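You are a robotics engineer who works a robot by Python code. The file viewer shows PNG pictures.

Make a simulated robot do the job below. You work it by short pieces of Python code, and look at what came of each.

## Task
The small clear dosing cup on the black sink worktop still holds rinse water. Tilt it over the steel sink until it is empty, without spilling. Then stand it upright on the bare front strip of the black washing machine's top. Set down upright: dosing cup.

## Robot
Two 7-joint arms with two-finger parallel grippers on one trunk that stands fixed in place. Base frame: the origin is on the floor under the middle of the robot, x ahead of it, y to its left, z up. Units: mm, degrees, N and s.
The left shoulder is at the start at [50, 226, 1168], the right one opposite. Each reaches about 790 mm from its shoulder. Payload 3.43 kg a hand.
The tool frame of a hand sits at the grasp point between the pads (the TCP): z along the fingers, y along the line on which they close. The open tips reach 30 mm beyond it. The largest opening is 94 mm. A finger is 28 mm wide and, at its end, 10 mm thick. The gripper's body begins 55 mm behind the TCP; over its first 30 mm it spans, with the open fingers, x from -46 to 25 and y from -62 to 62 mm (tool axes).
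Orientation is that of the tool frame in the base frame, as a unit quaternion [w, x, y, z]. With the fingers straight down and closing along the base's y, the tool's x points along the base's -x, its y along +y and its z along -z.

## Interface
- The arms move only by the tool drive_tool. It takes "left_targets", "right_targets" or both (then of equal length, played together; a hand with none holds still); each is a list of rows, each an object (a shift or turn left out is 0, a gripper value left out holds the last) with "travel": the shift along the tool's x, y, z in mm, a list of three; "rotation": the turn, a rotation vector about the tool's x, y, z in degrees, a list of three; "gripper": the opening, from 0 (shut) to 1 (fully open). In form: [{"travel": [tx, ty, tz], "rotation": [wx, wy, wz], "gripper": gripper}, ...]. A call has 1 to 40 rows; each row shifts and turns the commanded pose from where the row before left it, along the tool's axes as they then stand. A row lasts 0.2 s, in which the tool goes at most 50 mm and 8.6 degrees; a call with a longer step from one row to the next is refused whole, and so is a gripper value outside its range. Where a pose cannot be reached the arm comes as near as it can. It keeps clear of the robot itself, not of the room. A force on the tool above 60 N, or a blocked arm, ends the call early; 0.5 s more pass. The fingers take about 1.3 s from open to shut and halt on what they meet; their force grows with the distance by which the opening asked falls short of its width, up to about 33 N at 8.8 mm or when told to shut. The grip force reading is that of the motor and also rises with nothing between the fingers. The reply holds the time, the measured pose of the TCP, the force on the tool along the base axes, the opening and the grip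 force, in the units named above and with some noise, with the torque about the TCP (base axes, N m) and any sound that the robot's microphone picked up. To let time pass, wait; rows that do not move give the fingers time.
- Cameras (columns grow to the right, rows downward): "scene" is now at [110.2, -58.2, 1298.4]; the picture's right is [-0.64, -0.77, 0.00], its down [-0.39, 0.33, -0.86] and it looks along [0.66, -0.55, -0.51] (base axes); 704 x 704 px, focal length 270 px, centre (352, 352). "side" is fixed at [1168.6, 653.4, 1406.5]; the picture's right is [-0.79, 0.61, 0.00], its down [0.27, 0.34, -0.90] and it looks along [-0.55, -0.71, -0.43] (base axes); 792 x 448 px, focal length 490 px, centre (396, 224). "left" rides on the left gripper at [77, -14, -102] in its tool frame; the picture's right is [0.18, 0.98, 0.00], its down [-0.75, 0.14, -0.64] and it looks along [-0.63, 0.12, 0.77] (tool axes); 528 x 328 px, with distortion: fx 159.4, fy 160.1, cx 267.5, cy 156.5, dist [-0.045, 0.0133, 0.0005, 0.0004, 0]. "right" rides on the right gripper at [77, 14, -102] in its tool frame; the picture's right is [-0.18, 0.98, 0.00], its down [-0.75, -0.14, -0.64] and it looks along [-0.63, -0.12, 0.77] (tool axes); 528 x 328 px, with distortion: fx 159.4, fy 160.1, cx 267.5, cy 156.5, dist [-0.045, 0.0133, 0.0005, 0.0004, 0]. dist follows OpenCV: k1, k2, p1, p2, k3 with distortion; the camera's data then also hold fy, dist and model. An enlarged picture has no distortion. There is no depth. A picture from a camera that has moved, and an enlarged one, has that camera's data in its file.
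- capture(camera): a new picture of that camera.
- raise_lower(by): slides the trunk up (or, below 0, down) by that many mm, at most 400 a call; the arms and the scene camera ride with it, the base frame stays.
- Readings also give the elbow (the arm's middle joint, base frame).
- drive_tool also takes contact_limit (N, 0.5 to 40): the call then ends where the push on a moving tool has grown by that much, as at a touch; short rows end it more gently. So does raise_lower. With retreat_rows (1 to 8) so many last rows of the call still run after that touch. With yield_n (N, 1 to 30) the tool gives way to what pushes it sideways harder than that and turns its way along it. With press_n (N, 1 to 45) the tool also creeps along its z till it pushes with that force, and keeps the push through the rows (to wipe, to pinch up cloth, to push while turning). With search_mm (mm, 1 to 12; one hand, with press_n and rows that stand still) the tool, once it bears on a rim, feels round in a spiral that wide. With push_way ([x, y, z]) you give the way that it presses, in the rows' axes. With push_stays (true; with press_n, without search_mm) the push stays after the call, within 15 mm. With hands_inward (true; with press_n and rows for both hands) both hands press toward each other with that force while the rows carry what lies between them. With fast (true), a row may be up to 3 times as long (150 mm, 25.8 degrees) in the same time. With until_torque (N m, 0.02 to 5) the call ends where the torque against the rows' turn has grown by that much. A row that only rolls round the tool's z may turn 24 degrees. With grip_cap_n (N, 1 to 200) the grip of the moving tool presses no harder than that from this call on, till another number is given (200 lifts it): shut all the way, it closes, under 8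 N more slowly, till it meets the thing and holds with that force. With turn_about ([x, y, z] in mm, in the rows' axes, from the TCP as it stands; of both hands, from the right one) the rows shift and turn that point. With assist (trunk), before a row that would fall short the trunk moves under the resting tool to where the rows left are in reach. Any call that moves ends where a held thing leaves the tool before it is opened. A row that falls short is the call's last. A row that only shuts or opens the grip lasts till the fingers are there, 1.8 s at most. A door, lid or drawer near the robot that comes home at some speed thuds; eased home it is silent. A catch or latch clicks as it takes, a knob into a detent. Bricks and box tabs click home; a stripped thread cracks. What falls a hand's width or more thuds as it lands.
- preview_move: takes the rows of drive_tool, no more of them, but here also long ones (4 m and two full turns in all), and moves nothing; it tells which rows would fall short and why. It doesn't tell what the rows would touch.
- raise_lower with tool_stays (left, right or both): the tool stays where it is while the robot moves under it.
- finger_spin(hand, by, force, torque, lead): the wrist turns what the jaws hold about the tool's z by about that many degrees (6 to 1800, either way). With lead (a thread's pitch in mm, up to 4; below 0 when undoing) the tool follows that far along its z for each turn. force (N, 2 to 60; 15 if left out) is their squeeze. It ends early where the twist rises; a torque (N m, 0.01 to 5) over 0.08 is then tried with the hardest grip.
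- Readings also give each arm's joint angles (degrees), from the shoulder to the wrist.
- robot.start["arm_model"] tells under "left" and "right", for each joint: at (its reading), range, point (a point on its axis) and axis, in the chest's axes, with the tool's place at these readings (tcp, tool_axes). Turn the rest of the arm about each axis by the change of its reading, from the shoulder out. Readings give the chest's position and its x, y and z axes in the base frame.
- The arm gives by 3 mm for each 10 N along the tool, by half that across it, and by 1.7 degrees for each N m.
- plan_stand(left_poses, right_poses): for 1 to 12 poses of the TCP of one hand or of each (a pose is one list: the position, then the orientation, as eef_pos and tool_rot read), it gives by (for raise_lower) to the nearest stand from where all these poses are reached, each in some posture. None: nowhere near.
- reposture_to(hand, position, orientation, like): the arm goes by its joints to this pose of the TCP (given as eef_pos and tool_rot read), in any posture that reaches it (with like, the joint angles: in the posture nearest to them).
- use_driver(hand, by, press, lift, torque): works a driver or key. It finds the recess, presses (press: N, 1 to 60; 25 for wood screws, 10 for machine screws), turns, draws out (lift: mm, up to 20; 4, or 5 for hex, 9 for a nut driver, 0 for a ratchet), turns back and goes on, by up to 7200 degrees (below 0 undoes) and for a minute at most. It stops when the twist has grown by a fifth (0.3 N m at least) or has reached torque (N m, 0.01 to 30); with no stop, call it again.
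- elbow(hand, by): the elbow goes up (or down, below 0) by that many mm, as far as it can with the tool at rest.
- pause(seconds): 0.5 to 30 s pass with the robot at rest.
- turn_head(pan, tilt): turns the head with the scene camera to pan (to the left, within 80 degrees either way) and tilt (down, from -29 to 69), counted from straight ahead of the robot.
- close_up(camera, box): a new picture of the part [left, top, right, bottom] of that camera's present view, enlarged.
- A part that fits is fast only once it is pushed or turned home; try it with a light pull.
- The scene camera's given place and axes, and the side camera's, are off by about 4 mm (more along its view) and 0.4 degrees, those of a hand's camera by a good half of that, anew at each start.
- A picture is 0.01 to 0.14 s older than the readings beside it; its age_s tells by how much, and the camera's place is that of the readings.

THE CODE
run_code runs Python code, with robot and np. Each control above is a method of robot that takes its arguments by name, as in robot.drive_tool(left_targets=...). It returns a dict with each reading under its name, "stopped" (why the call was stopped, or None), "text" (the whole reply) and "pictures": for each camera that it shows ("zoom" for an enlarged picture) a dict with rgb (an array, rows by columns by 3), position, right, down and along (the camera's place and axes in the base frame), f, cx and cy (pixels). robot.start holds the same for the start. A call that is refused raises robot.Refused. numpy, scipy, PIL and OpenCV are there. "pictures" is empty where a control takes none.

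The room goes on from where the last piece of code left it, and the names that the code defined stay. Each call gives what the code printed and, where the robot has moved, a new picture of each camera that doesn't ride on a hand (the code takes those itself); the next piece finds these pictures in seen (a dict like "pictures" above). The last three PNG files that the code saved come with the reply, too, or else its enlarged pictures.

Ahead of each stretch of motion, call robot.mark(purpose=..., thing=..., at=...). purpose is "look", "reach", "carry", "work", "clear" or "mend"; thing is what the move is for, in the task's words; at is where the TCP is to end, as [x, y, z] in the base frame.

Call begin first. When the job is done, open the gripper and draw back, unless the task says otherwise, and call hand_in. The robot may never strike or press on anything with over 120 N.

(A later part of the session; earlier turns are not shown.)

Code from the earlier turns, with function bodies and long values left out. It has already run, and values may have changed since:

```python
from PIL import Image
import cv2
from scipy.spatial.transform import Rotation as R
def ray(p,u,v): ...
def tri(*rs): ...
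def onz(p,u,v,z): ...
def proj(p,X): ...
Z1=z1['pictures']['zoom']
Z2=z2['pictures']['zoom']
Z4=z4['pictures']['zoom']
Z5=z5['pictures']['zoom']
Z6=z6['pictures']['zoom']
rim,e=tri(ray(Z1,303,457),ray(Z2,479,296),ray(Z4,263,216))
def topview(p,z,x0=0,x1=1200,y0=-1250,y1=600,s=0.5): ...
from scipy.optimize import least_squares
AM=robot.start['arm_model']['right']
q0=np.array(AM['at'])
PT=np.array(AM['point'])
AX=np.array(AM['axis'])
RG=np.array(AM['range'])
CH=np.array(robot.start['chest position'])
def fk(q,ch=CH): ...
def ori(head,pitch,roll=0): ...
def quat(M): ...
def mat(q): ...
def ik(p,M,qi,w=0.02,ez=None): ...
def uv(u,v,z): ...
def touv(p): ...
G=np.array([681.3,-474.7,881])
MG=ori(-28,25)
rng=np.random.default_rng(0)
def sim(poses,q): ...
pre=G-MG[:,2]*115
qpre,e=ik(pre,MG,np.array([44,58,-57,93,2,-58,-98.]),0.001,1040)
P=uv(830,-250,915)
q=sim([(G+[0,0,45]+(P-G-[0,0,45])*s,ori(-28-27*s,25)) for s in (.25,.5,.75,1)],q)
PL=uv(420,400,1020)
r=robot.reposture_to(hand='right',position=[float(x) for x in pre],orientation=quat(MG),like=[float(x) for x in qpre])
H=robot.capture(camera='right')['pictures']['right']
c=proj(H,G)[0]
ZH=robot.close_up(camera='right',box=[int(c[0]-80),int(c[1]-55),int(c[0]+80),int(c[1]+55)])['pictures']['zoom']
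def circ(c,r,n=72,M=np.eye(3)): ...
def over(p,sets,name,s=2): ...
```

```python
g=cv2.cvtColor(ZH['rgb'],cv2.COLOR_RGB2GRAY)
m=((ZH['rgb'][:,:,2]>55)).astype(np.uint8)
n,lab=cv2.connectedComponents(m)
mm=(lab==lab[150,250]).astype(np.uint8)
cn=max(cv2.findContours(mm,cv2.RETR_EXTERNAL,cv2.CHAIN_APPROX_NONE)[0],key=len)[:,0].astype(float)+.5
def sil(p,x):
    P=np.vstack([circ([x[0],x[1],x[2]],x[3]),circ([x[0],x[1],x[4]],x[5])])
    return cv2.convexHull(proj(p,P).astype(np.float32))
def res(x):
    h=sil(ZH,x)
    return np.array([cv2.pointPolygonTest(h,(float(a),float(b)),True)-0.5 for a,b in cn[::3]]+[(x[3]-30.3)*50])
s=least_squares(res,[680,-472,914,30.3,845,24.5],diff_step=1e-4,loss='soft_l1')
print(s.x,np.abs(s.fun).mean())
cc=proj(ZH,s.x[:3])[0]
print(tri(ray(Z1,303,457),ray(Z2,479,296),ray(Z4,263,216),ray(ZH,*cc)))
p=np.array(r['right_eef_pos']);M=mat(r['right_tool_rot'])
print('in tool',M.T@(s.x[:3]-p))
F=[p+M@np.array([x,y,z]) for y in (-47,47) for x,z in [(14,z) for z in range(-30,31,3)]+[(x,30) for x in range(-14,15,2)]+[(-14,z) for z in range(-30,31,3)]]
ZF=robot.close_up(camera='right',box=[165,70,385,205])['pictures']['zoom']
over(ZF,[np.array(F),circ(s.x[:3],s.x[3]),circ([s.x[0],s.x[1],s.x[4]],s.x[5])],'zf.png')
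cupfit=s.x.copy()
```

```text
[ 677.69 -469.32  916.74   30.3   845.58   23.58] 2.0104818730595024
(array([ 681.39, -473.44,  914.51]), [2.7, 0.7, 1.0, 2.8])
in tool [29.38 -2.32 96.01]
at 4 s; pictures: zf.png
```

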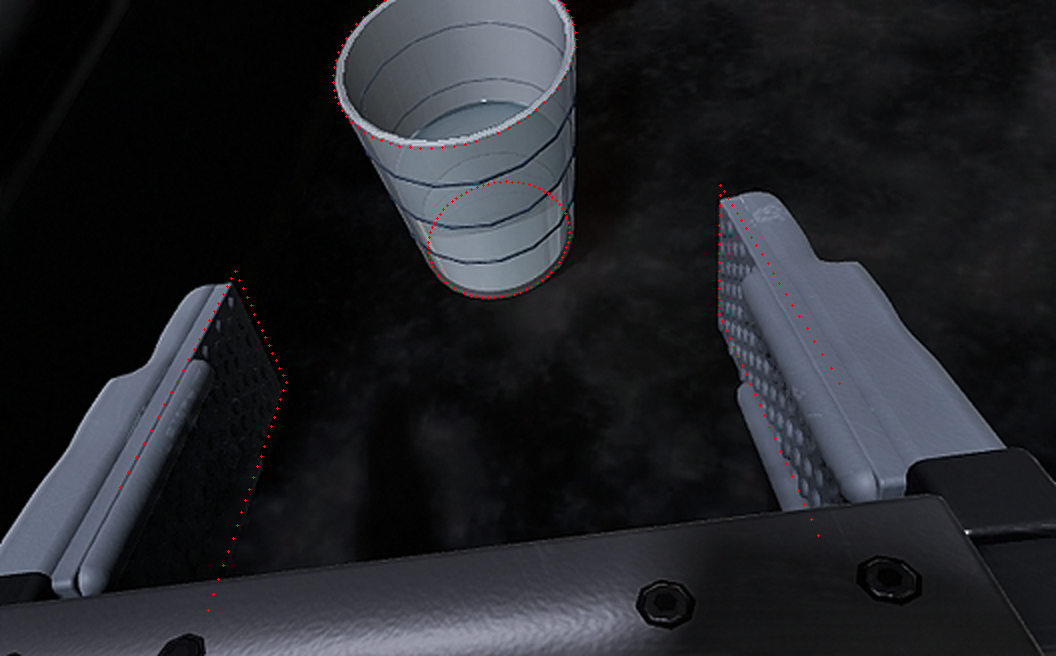

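```python
cmd=[pre.copy(),MG.copy()]
def rows_for(poses,grips=None,start=None):
    p,M=start or cmd;out=[]
    for i,(p2,M2) in enumerate(poses):
        row={'travel':[float(x) for x in M.T@(p2-p)],'rotation':[float(x) for x in R.from_matrix(M.T@M2).as_rotvec(degrees=True)]}
        if grips is not None and grips[i] is not None: row['gripper']=float(grips[i])
        out.append(row);p,M=p2,M2
    return out
def show(r):
    print('stopped',r['stopped'])
    print('\n'.join(l for l in r['text'].split('\n') if not l.startswith('left_')))
def go(poses,grips=None,**k):
    r=robot.drive_tool(right_targets=rows_for(poses,grips),**k)
    if r['stopped'] is None: cmd[0],cmd[1]=poses[-1][0].copy(),poses[-1][1].copy()
    else: cmd[0],cmd[1]=np.array(r['right_eef_pos']),mat(r['right_tool_rot'])
    show(r);return r
def ss(t): t=np.clip(t,0,1);return t*t*(3-2*t)
G=np.array([681.2,-471.5,881.0])
robot.mark(purpose='reach',thing='dosing cup',at=[float(x) for x in G])
N=7
poses=[(pre+(G-pre)*ss(i/N),MG) for i in range(1,N+1)]+[(G,MG)]*3
r=go(poses,[None]*3+[0.85]*4+[0,None,None],grip_cap_n=12)
ZG=robot.close_up(camera='right',box=[165,75,385,212])['pictures']['zoom']
over(ZG,[circ([679.4,-470.2,915.2],30.3)],'zg.png')
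```

```text
stopped None
t: 8.2
right_eef_pos: [681.9, -472.3, 881.9]
right_tool_rot: [0.128, 0.819, -0.203, 0.521]
right_ft_force: [0.5, 0.3, -0.4]
right_mean force: [-0.05, 0.29, -0.36]
right_ft_torque: [-0.01, -0.01, -0.01]
right_grip_width: 59.2
right_grasp_force: 9.3
right_joint angles: [50.2, 41.0, -53.5, 55.6, 0.6, -36.8, -107.7]
right_elbow: [240.2, -412.1, 1024.2]
right joints allow a turn about the tool's z of: [360.0, -120.0]
trunk travel left (down, up): [-196.0, 71.0]
chest position: [0.1, 0.8, 1168.3]
chest axes: [[1.0, 0.0, 0.0], [0.0, 1.0, 0.0], [0.0, 0.0, 1.0]]
head pan, tilt: [-39.7, 30.7]
at 8 s; pictures: scene, side, zg.png
```

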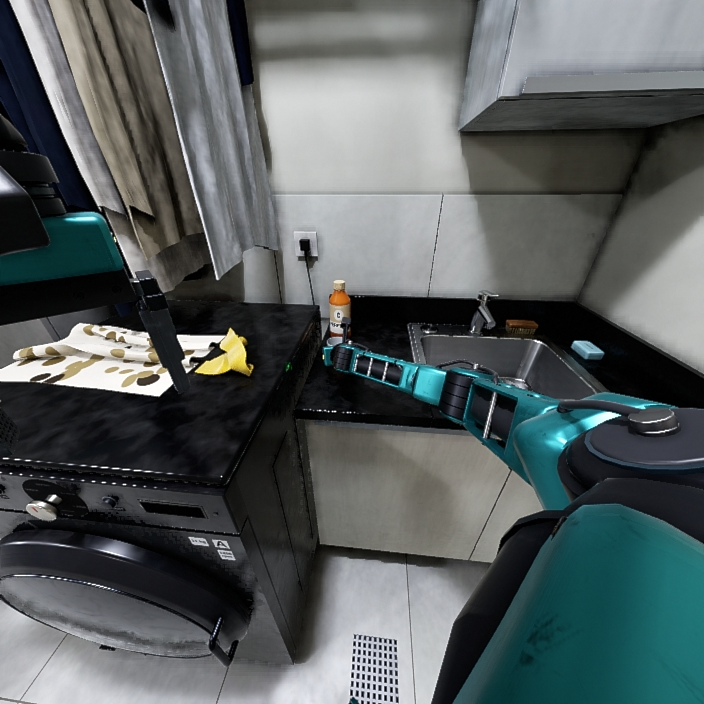

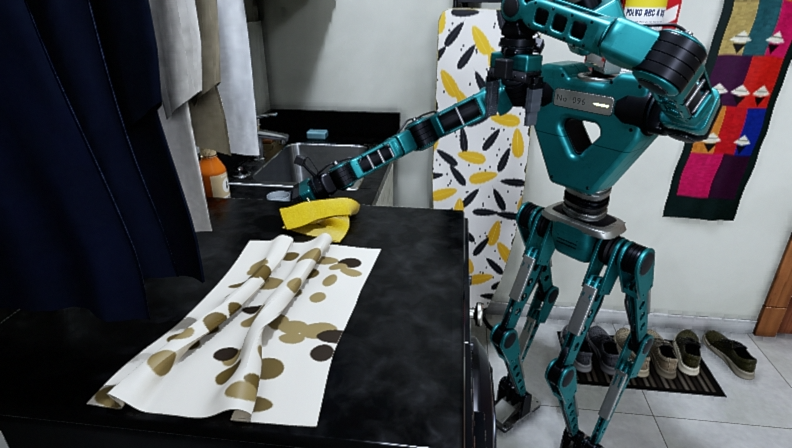

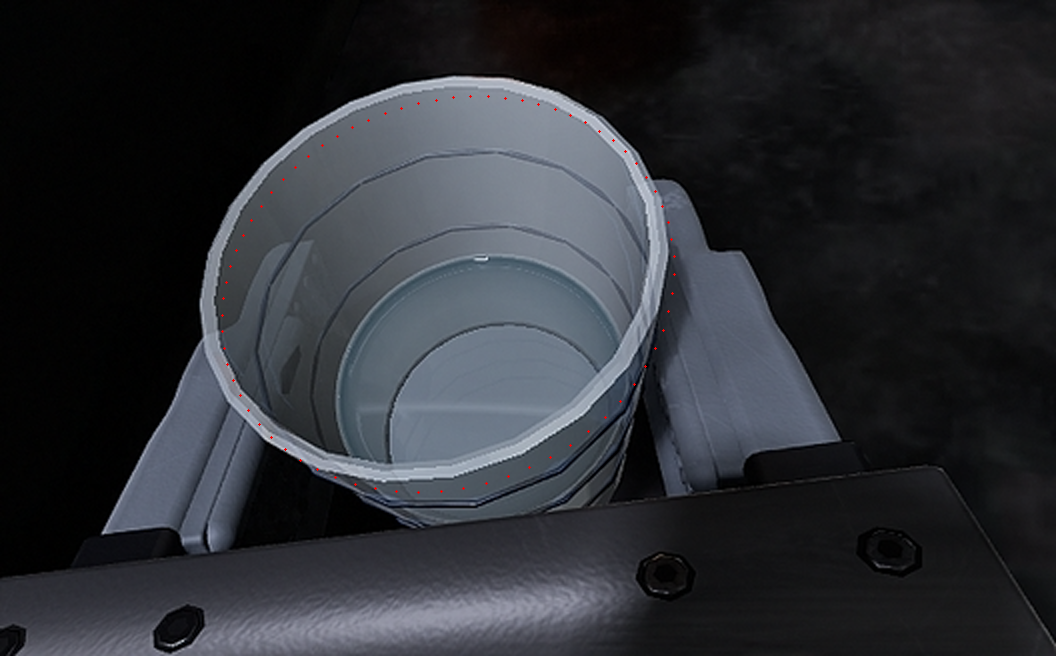

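```python
rG=r; pG=np.array(r['right_eef_pos']); MGm=mat(r['right_tool_rot'])
P=uv(830,-260,908); HP=-55
N=18
carry=[]
for i in range(1,N+1):
    t=i/N; s=ss((t-0.11)/0.89)
    p=G+(P-G)*s
    p[2]=G[2]+45*ss(t/0.3)+(P[2]-G[2]-45)*ss((t-0.7)/0.3)
    carry.append((p,ori(-28+(HP+28)*s,25)))
pv=robot.preview_move(right_targets=rows_for(carry+[(P,ori(HP,25,a)) for a in range(10,141,10)]))
print(pv['text'])
```

```text
every row is in reach
at 8 s; pictures: scene, side
```

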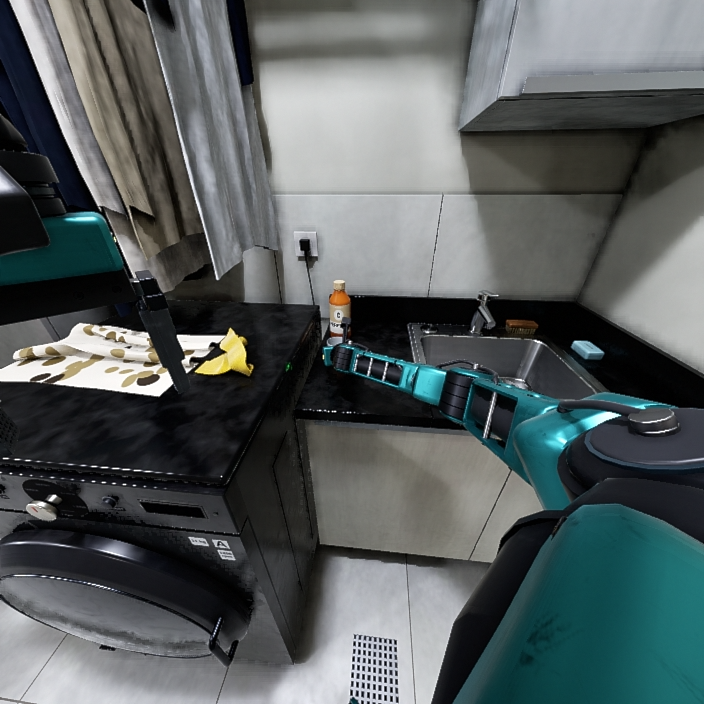

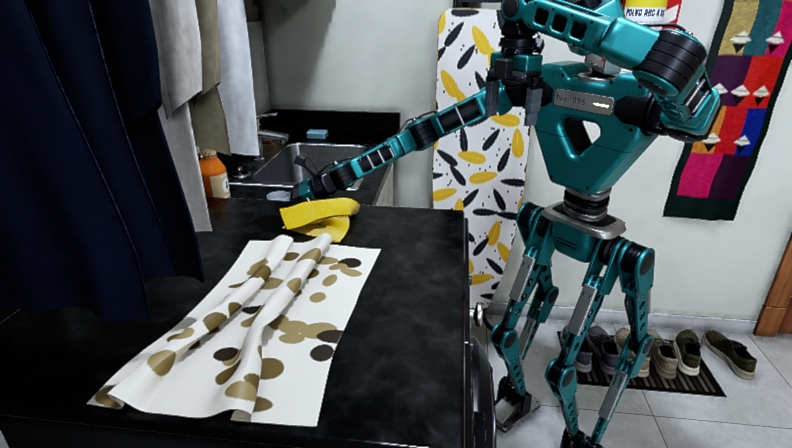

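```python
robot.mark(purpose='carry',thing='dosing cup',at=[float(x) for x in P])
r=go(carry)
H=robot.capture(camera='right')['pictures']['right']
Image.fromarray(H['rgb']).resize((1056,656),Image.LANCZOS).save('h.png')
ZC=robot.close_up(camera='right',box=[165,75,385,212])['pictures']['zoom']
over(ZC,[],'zc.png')
ZS=robot.close_up(camera='side',box=[220,100,420,213])['pictures']['zoom']
over(ZS,[],'zs.png',1)
```

```text
stopped None
t: 12.3
right_eef_pos: [401.6, -771.9, 908.1]
right_tool_rot: [0.246, 0.748, -0.39, 0.477]
right_ft_force: [1.3, 0.5, -0.2]
right_ft_torque: [0.03, 0.0, -0.04]
right_grip_width: 59.2
right_grasp_force: 9.4
right_joint angles: [18.1, 86.6, -50.5, 70.9, 5.6, -31.7, -69.9]
right_elbow: [71.9, -529.6, 1141.6]
right joints allow a turn about the tool's z of: [360.0, -100.0]
trunk travel left (down, up): [-196.0, 71.0]
chest position: [0.1, 0.7, 1168.3]
chest axes: [[1.0, 0.0, 0.0], [0.0, 1.0, 0.0001], [0.0, -0.0001, 1.0]]
head pan, tilt: [-39.7, 30.7]
at 12 s; pictures: scene, side, h.png, zc.png, zs.png
```

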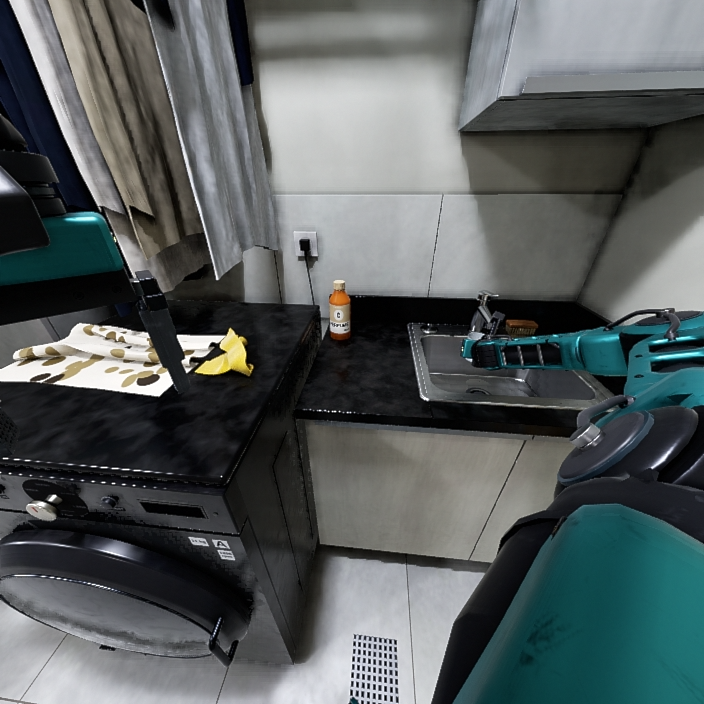

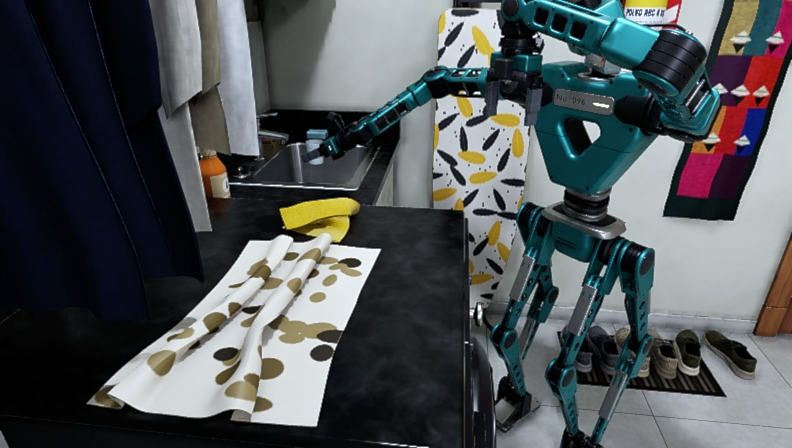

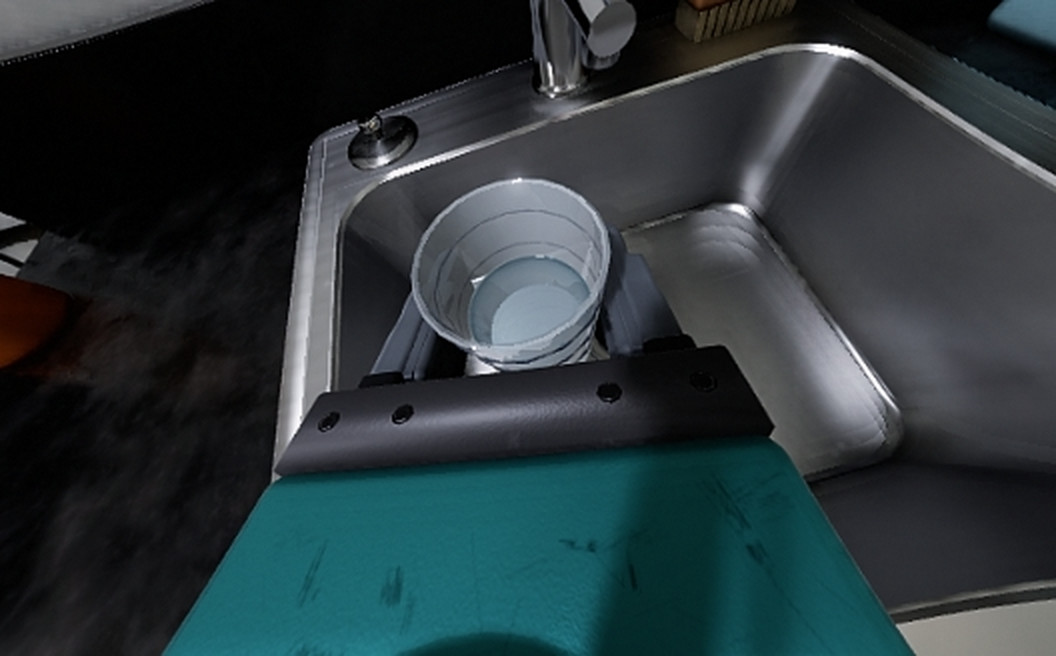

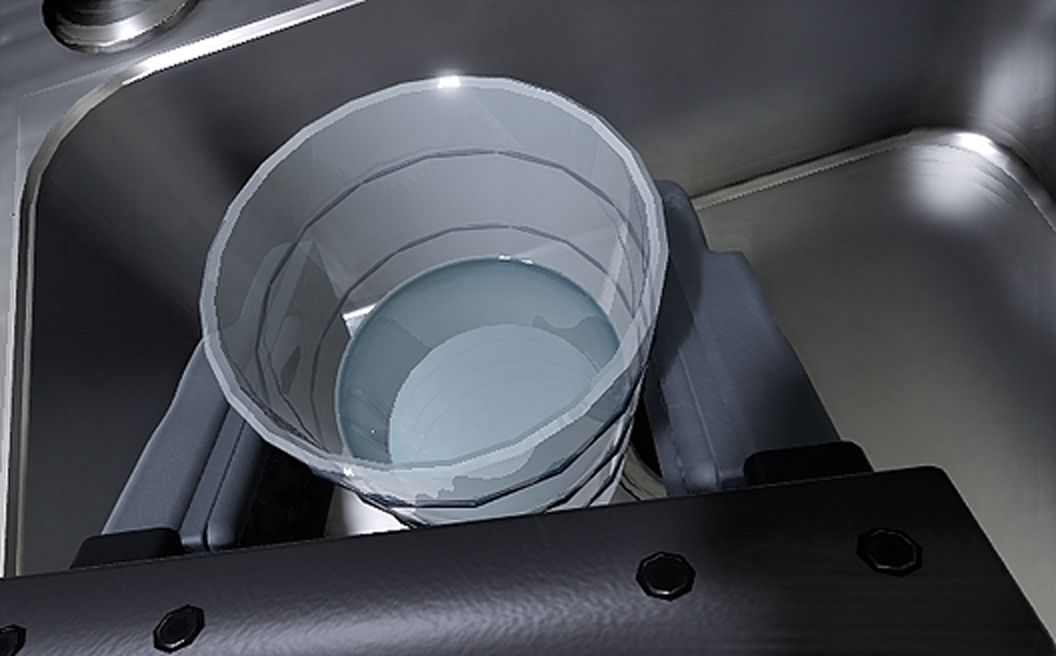

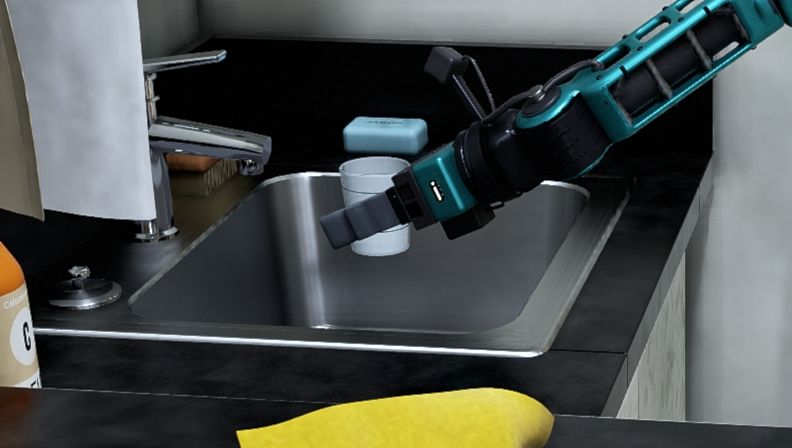

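```python
P2=uv(842,-266,921)
angs=[4,11,19,27,35,42,48]+list(np.arange(52,105,3.5))+[109,114,120,126,131,134,135]
pour=[(P+(P2-P)*ss((a-20)/115),ori(HP,25,a)) for a in angs]
pour+= [pour[-1]]*5
print(len(pour))
robot.mark(purpose='work',thing='dosing cup',at=[float(x) for x in P2])
r=go(pour)
H=robot.capture(camera='right')['pictures']['right']
Image.fromarray(H['rgb']).resize((1056,656),Image.LANCZOS).save('h.png')
ZC=robot.close_up(camera='right',box=[165,75,385,212])['pictures']['zoom']
over(ZC,[],'zc.png')
ZS=robot.close_up(camera='side',box=[220,100,420,213])['pictures']['zoom']
over(ZS,[],'zs.png',1)
```

```text
35
stopped None
t: 19.3
right_eef_pos: [407.1, -785.1, 920.8]
right_tool_rot: [0.343, 0.073, 0.841, -0.412]
right_ft_force: [0.5, -1.1, -0.8]
right_mean force: [-0.16, 0.15, -0.34]
right_ft_torque: [-0.01, 0.0, 0.04]
right_grip_width: 59.5
right_grasp_force: 9.7
right_joint angles: [8.5, 84.6, -35.1, 67.5, 10.4, -30.1, 54.8]
right_elbow: [72.4, -525.7, 1129.0]
right joints allow a turn about the tool's z of: [360.0, -230.0]
trunk travel left (down, up): [-196.0, 71.0]
chest position: [0.1, 0.8, 1168.3]
chest axes: [[1.0, 0.0, 0.0], [0.0, 1.0, 0.0], [0.0, 0.0, 1.0]]
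head pan, tilt: [-39.7, 30.7]
at 19 s; pictures: scene, side, h.png, zc.png, zs.png
```

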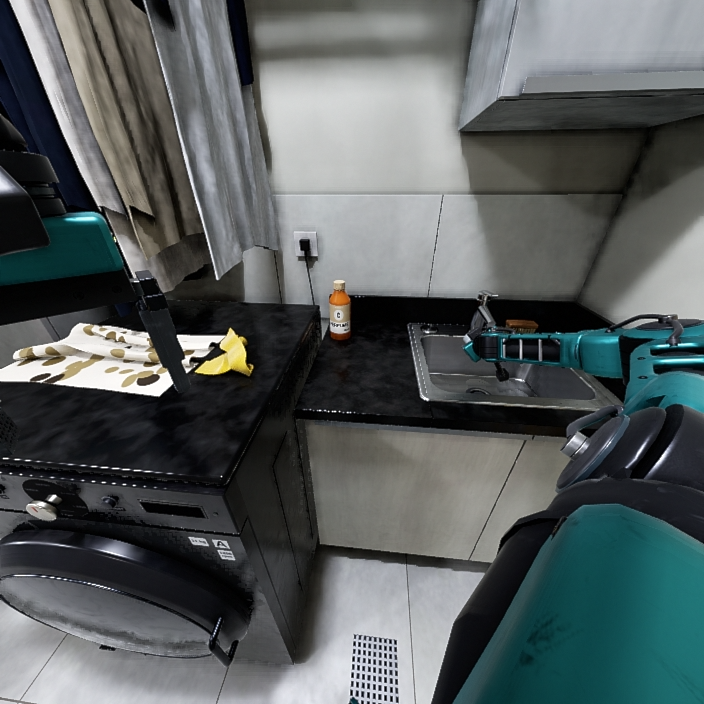

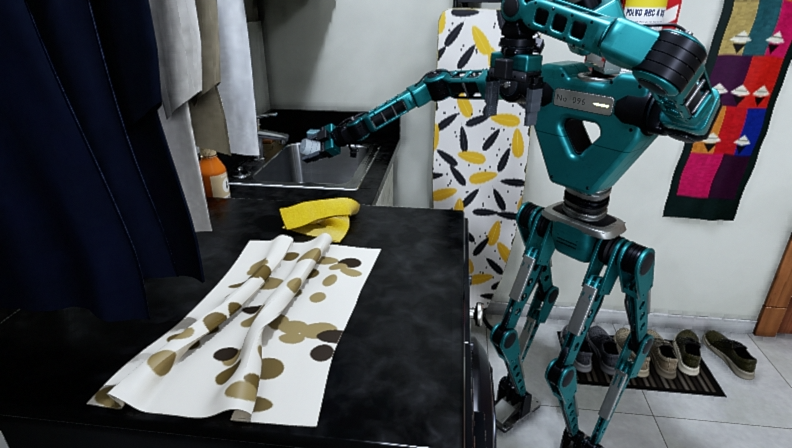

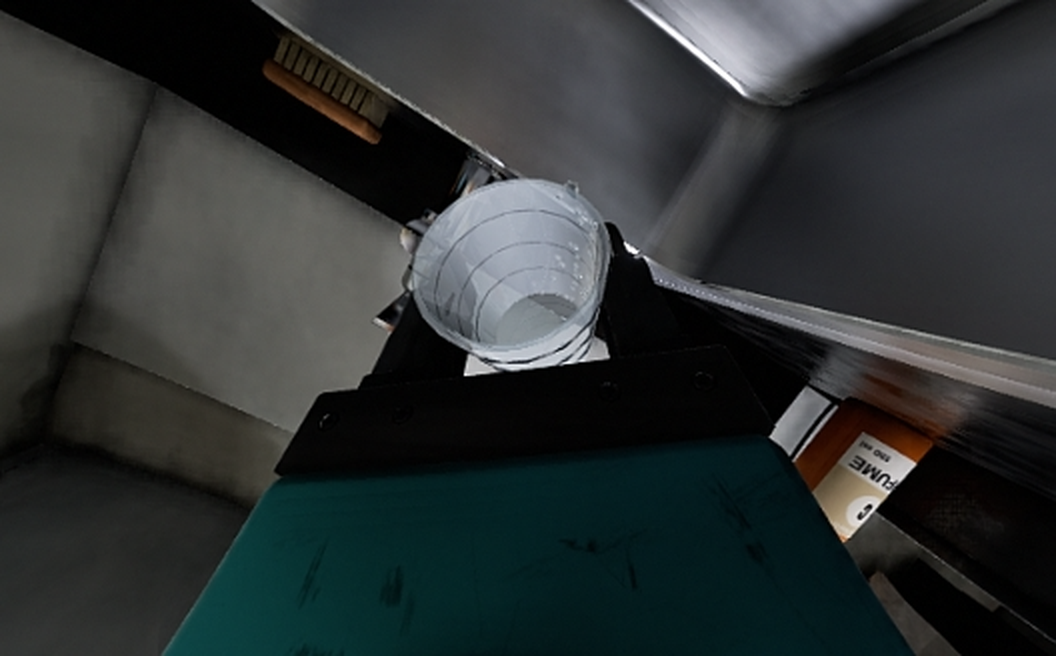

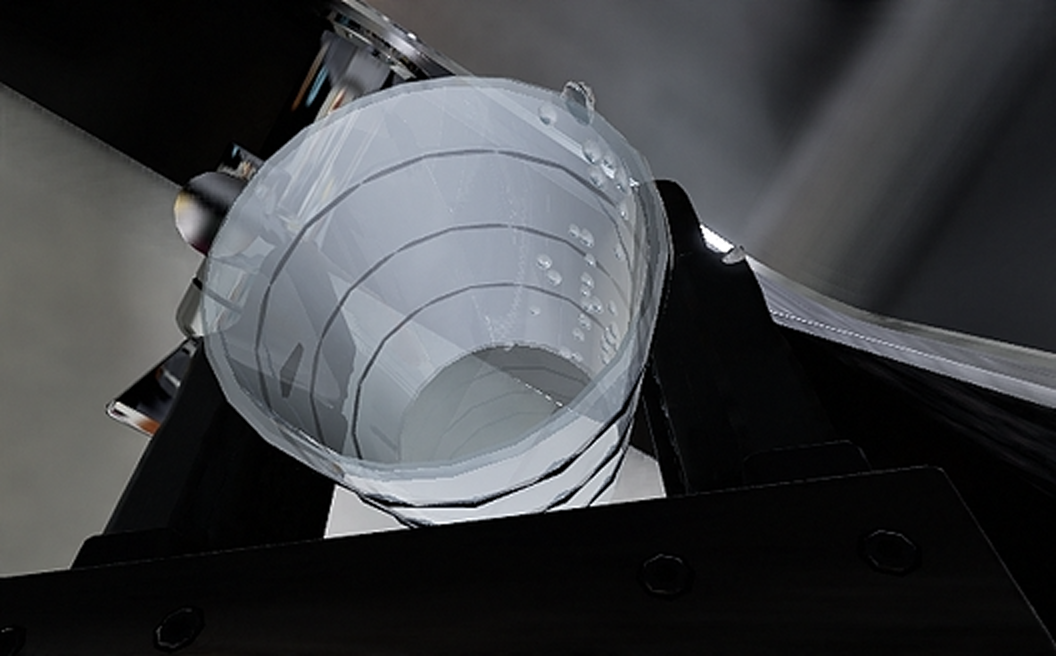

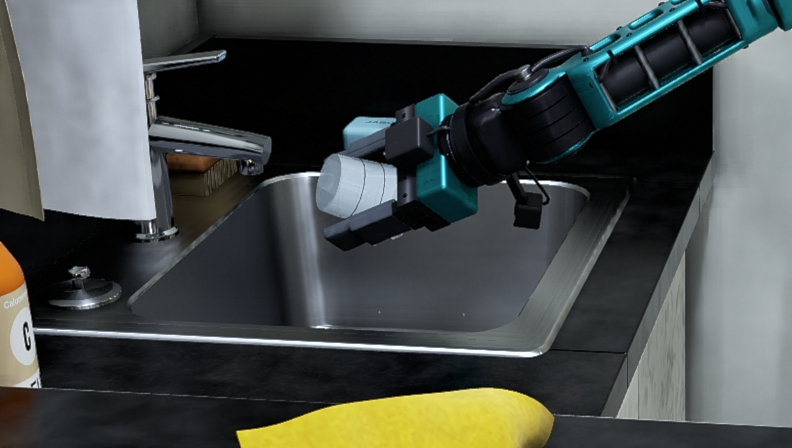

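```python
r=robot.pause(seconds=1.5)
ZC=robot.close_up(camera='right',box=[165,75,385,212])['pictures']['zoom']
over(ZC,[],'zc.png')
ZK=robot.close_up(camera='scene',box=[400,270,620,440])['pictures']['zoom']
over(ZK,[],'zk.png',1)
# right the cup over the basin, then flow on to the washer
PLz=946+ (881-845)
PL=uv(422,400,PLz+18); HL=28
back=[]
rolls=[130,119,103,84,64,45,29,17,9,3,0]
N=22
for a in rolls[:8]: back.append((P2.copy(),ori(HP,25,a)))
for i in range(1,N+1):
    t=i/N;s=ss((t-0.05)/0.95)
    a=rolls[7+i] if 7+i<len(rolls) else 0
    p=P2+(PL-P2)*s
    p[2]=P2[2]+(1030-P2[2])*ss(t/0.5)+(PL[2]-1030)*ss((t-0.76)/0.24)
    back.append((p,ori(HP+(HL-HP)*s,25,a)))
rw=rows_for(back)
print(max(np.linalg.norm(x['travel']) for x in rw),[round(np.linalg.norm(x['rotation']),1) for x in rw])
for p,M in back[8:]: print(touv(p).round(0),end=' ')
print(robot.preview_move(right_targets=rows_for(back+[(uv(422,400,PLz-3),ori(HL,25))]))['text'])
```

```text
56.465595976517776 [np.float64(5.0), np.float64(11.0), np.float64(16.0), np.float64(19.0), np.float64(20.0), np.float64(19.0), np.float64(16.0), np.float64(12.0), np.float64(8.0), np.float64(6.2), np.float64(3.9), np.float64(2.4), np.float64(3.2), np.float64(4.0), np.float64(4.6), np.float64(5.1), np.float64(5.4), np.float64(5.7), np.float64(5.9), np.float64(6.0), np.float64(5.9), np.float64(5.7), np.float64(5.5), np.float64(5.1), np.float64(4.6), np.float64(4.0), np.float64(3.3), np.float64(2.5), np.float64(1.6), np.float64(0.6)]
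[ 842. -266.  924.] [ 840. -262.  930.] [ 832. -250.  941.] [ 820. -231.  954.] [ 804. -205.  968.] [ 784. -173.  983.] [ 760. -137.  997.] [ 735.  -96. 1010.] [ 707.  -52. 1021.] [ 678.   -7. 1027.] [ 649.   41. 1030.] [ 618.   88. 1030.] [ 589.  136. 1030.] [ 560.  182. 1030.] [ 532.  226. 1030.] [ 506.  267. 1030.] [ 483.  304. 1030.] [ 462.  336. 1026.] [ 445.  363. 1018.] [ 433.  383. 1010.] [ 425.  396. 1003.] [ 422.  400. 1000.] every row is in reach
at 21 s; pictures: scene, side, zc.png, zk.png
```

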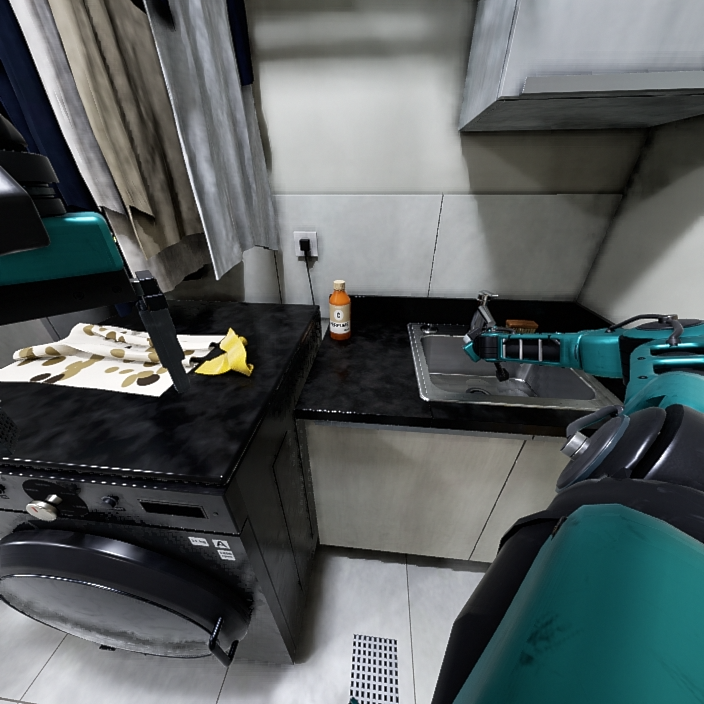

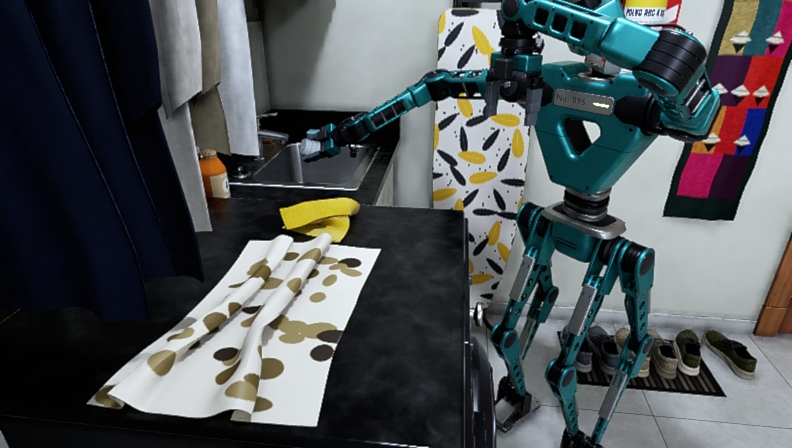

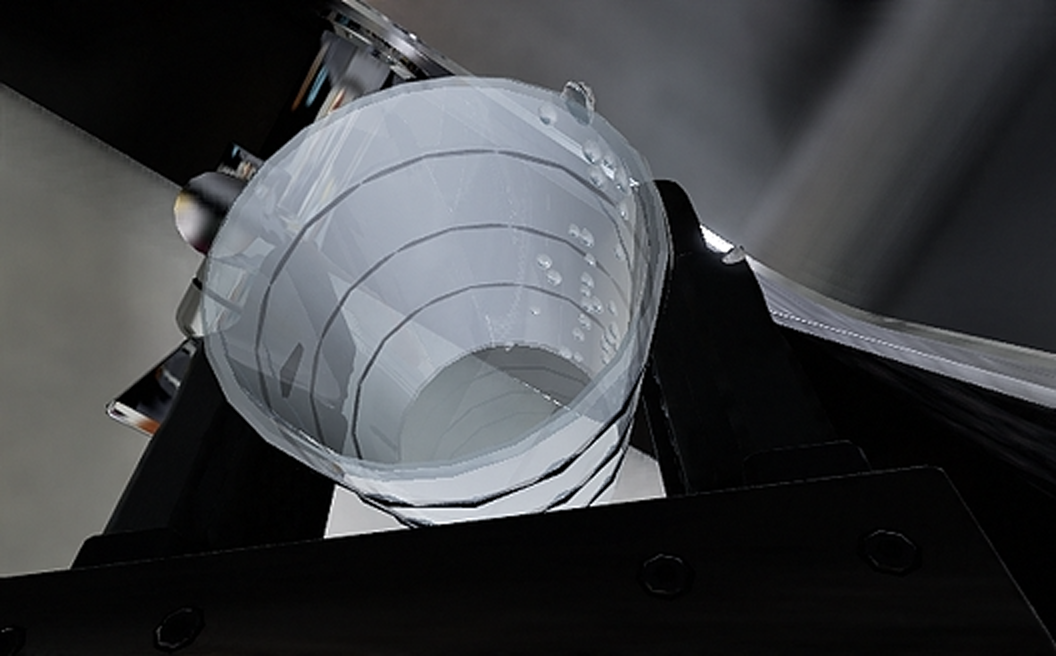

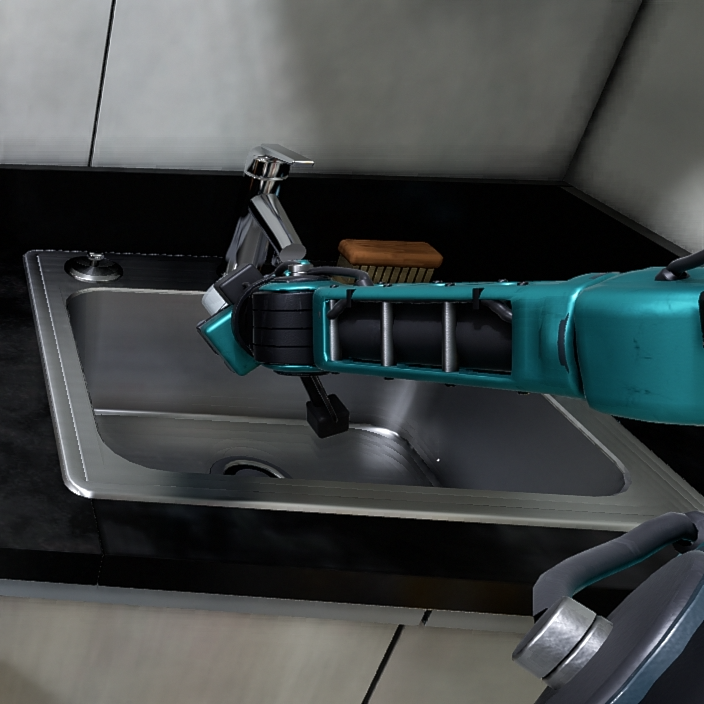

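```python
print('yellow front',touv(onz(Z5,500,272,946)),touv(tri(ray(Z5,504,252),ray(Z6,421,282))[0]))
back=[(P2.copy(),ori(HP,25,a)) for a in rolls[:8]]
N=26
for i in range(1,N+1):
    t=i/N;s=ss((t-0.04)/0.96)
    a=rolls[7+i] if 7+i<len(rolls) else 0
    p=P2+(PL-P2)*s+uv(-18*np.sin(np.pi*s**2),0,0)
    p[2]=P2[2]+(1026-P2[2])*ss(t/0.5)+(PL[2]-1026)*ss((t-0.76)/0.24)
    back.append((p,ori(HP+(HL-HP)*s,25,a)))
rw=rows_for(back);mx=max(np.linalg.norm(x['travel']) for x in rw);print(mx)
yf=onz(Z5,500,272,946);dmin=min(np.linalg.norm((p-yf)[:2]) for p,M in back);print('to yellow cloth',dmin)
pv=robot.preview_move(right_targets=rw)['text'];print(pv)
assert mx<50 and dmin>85 and 'every row' in pv
robot.mark(purpose='carry',thing='dosing cup',at=[float(x) for x in uv(422,400,PLz)])
r=go(back)
H=robot.capture(camera='right')['pictures']['right']
Image.fromarray(H['rgb']).resize((1056,656),Image.LANCZOS).save('h.png')
ZC=robot.close_up(camera='right',box=[165,75,385,212])['pictures']['zoom']
over(ZC,[],'zc.png')
ZS=robot.close_up(camera='side',box=[330,90,610,290])['pictures']['zoom']
over(ZS,[],'zs.png',1)
```

```text
yellow front [585.26 308.39 946.  ] [575.76 298.02 969.48]
48.612203879350936
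to yellow cloth 105.0603087626244
every row is in reach
stopped None
t: 27.9
right_eef_pos: [578.8, -16.4, 1001.0]
right_tool_rot: [-0.13, 0.818, 0.204, 0.522]
right_ft_force: [0.0, -0.4, -0.9]
right_ft_torque: [0.0, -0.02, 0.02]
right_grip_width: 59.5
right_grasp_force: 10.1
right_joint angles: [53.1, 25.6, -59.8, 101.7, 19.0, -53.3, -137.3]
right_elbow: [278.3, -341.1, 1007.6]
right joints allow a turn about the tool's z of: [140.0, -130.0]
trunk travel left (down, up): [-196.0, 71.0]
chest position: [0.1, 0.9, 1168.3]
chest axes: [[1.0, 0.0, 0.0], [0.0, 1.0, -0.0001], [0.0, 0.0001, 1.0]]
head pan, tilt: [-39.7, 30.7]
at 28 s; pictures: scene, side, h.png, zc.png, zs.png
```

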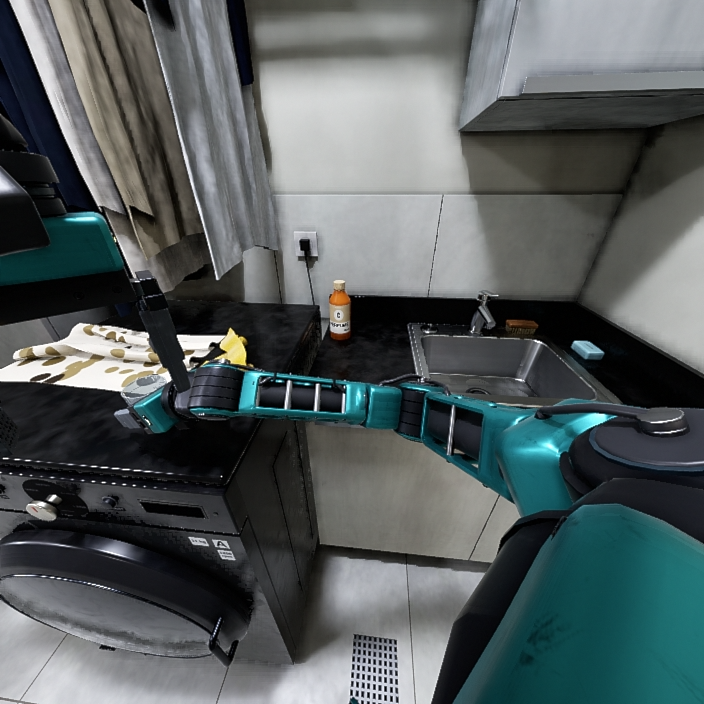

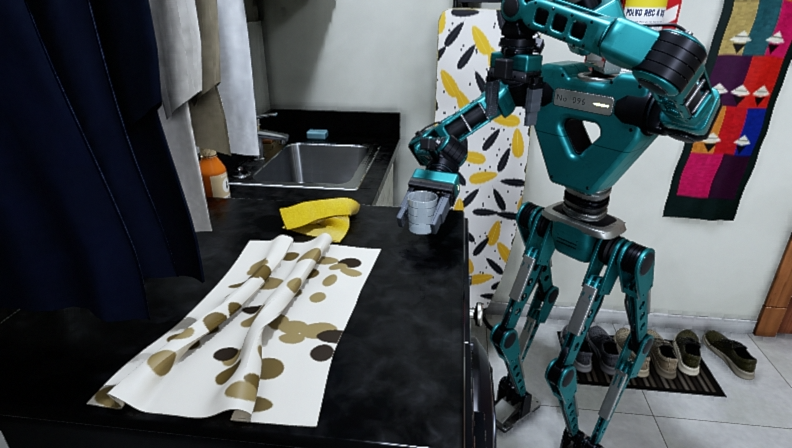

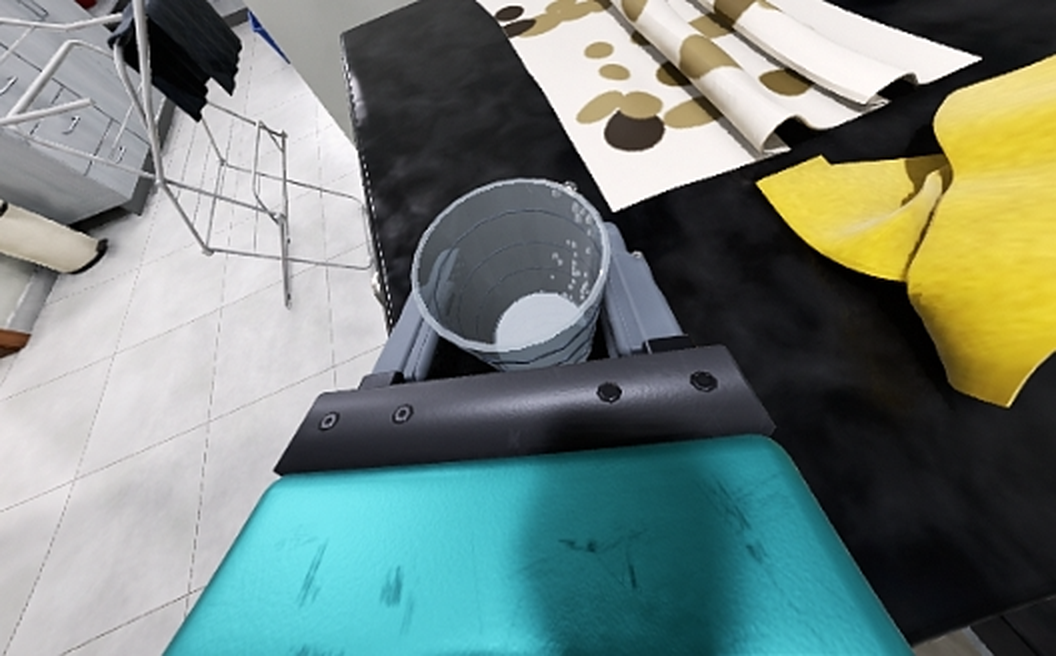

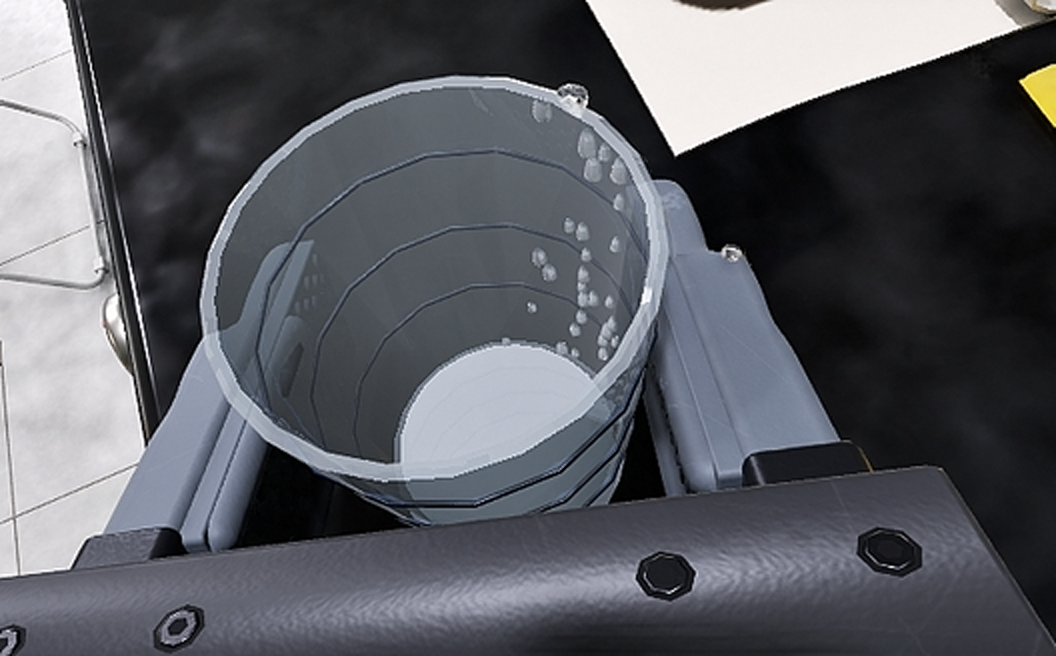

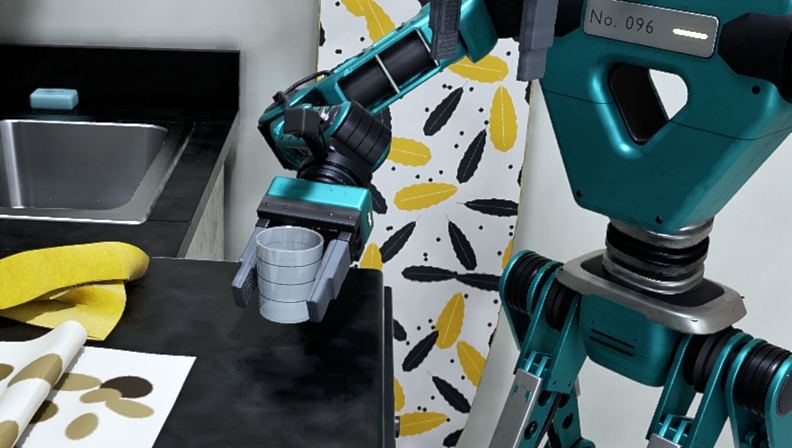

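```python
print('cloth corner',tri(ray(ZC,676/2,156/2),ray(Z6,477,393),ray(Z5,319,312)))
robot.mark(purpose='carry',thing='dosing cup',at=[float(x) for x in uv(422,400,PLz)])
zs=[995,991,988,986,984,982,980,978,976,974]
r=go([(np.array([PL[0],PL[1],z],float),ori(HL,25)) for z in zs],contact_limit=2.5)
ZC=robot.close_up(camera='right',box=[165,75,385,212])['pictures']['zoom']
over(ZC,[],'zc.png')
ZS=robot.close_up(camera='side',box=[350,170,500,255])['pictures']['zoom']
over(ZS,[],'zs.png',1)
```

```text
cloth corner (array([676.52, -25.18, 947.95]), [5.3, 1.3, 4.3])
stopped stopped in row 8 (right hand): the force on the tool changed by as much as was asked; the commanded pose now lies on the row's line, as far along as the tool got
t: 30.1
right_eef_pos: [581.5, -15.8, 982.5]
right_tool_rot: [-0.13, 0.817, 0.203, 0.523]
right_ft_force: [0.0, -1.2, 1.2]
right_ft_torque: [0.01, -0.05, 0.02]
right_grip_width: 59.5
right_grasp_force: 10.2
right_joint angles: [51.3, 25.5, -60.7, 100.2, 16.9, -50.9, -136.5]
right_elbow: [274.3, -339.3, 1000.3]
right joints allow a turn about the tool's z of: [130.0, -130.0]
trunk travel left (down, up): [-196.0, 71.0]
chest position: [-0.0, 0.8, 1168.3]
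chest axes: [[1.0, 0.0, 0.0001], [0.0, 1.0, 0.0], [-0.0001, 0.0, 1.0]]
head pan, tilt: [-39.7, 30.7]
stopped in row 8 (right hand): the force on the tool changed by as much as was asked; the commanded pose now lies on the row's line, as far along as the tool got
at 30 s; pictures: scene, side, zc.png, zs.png
```

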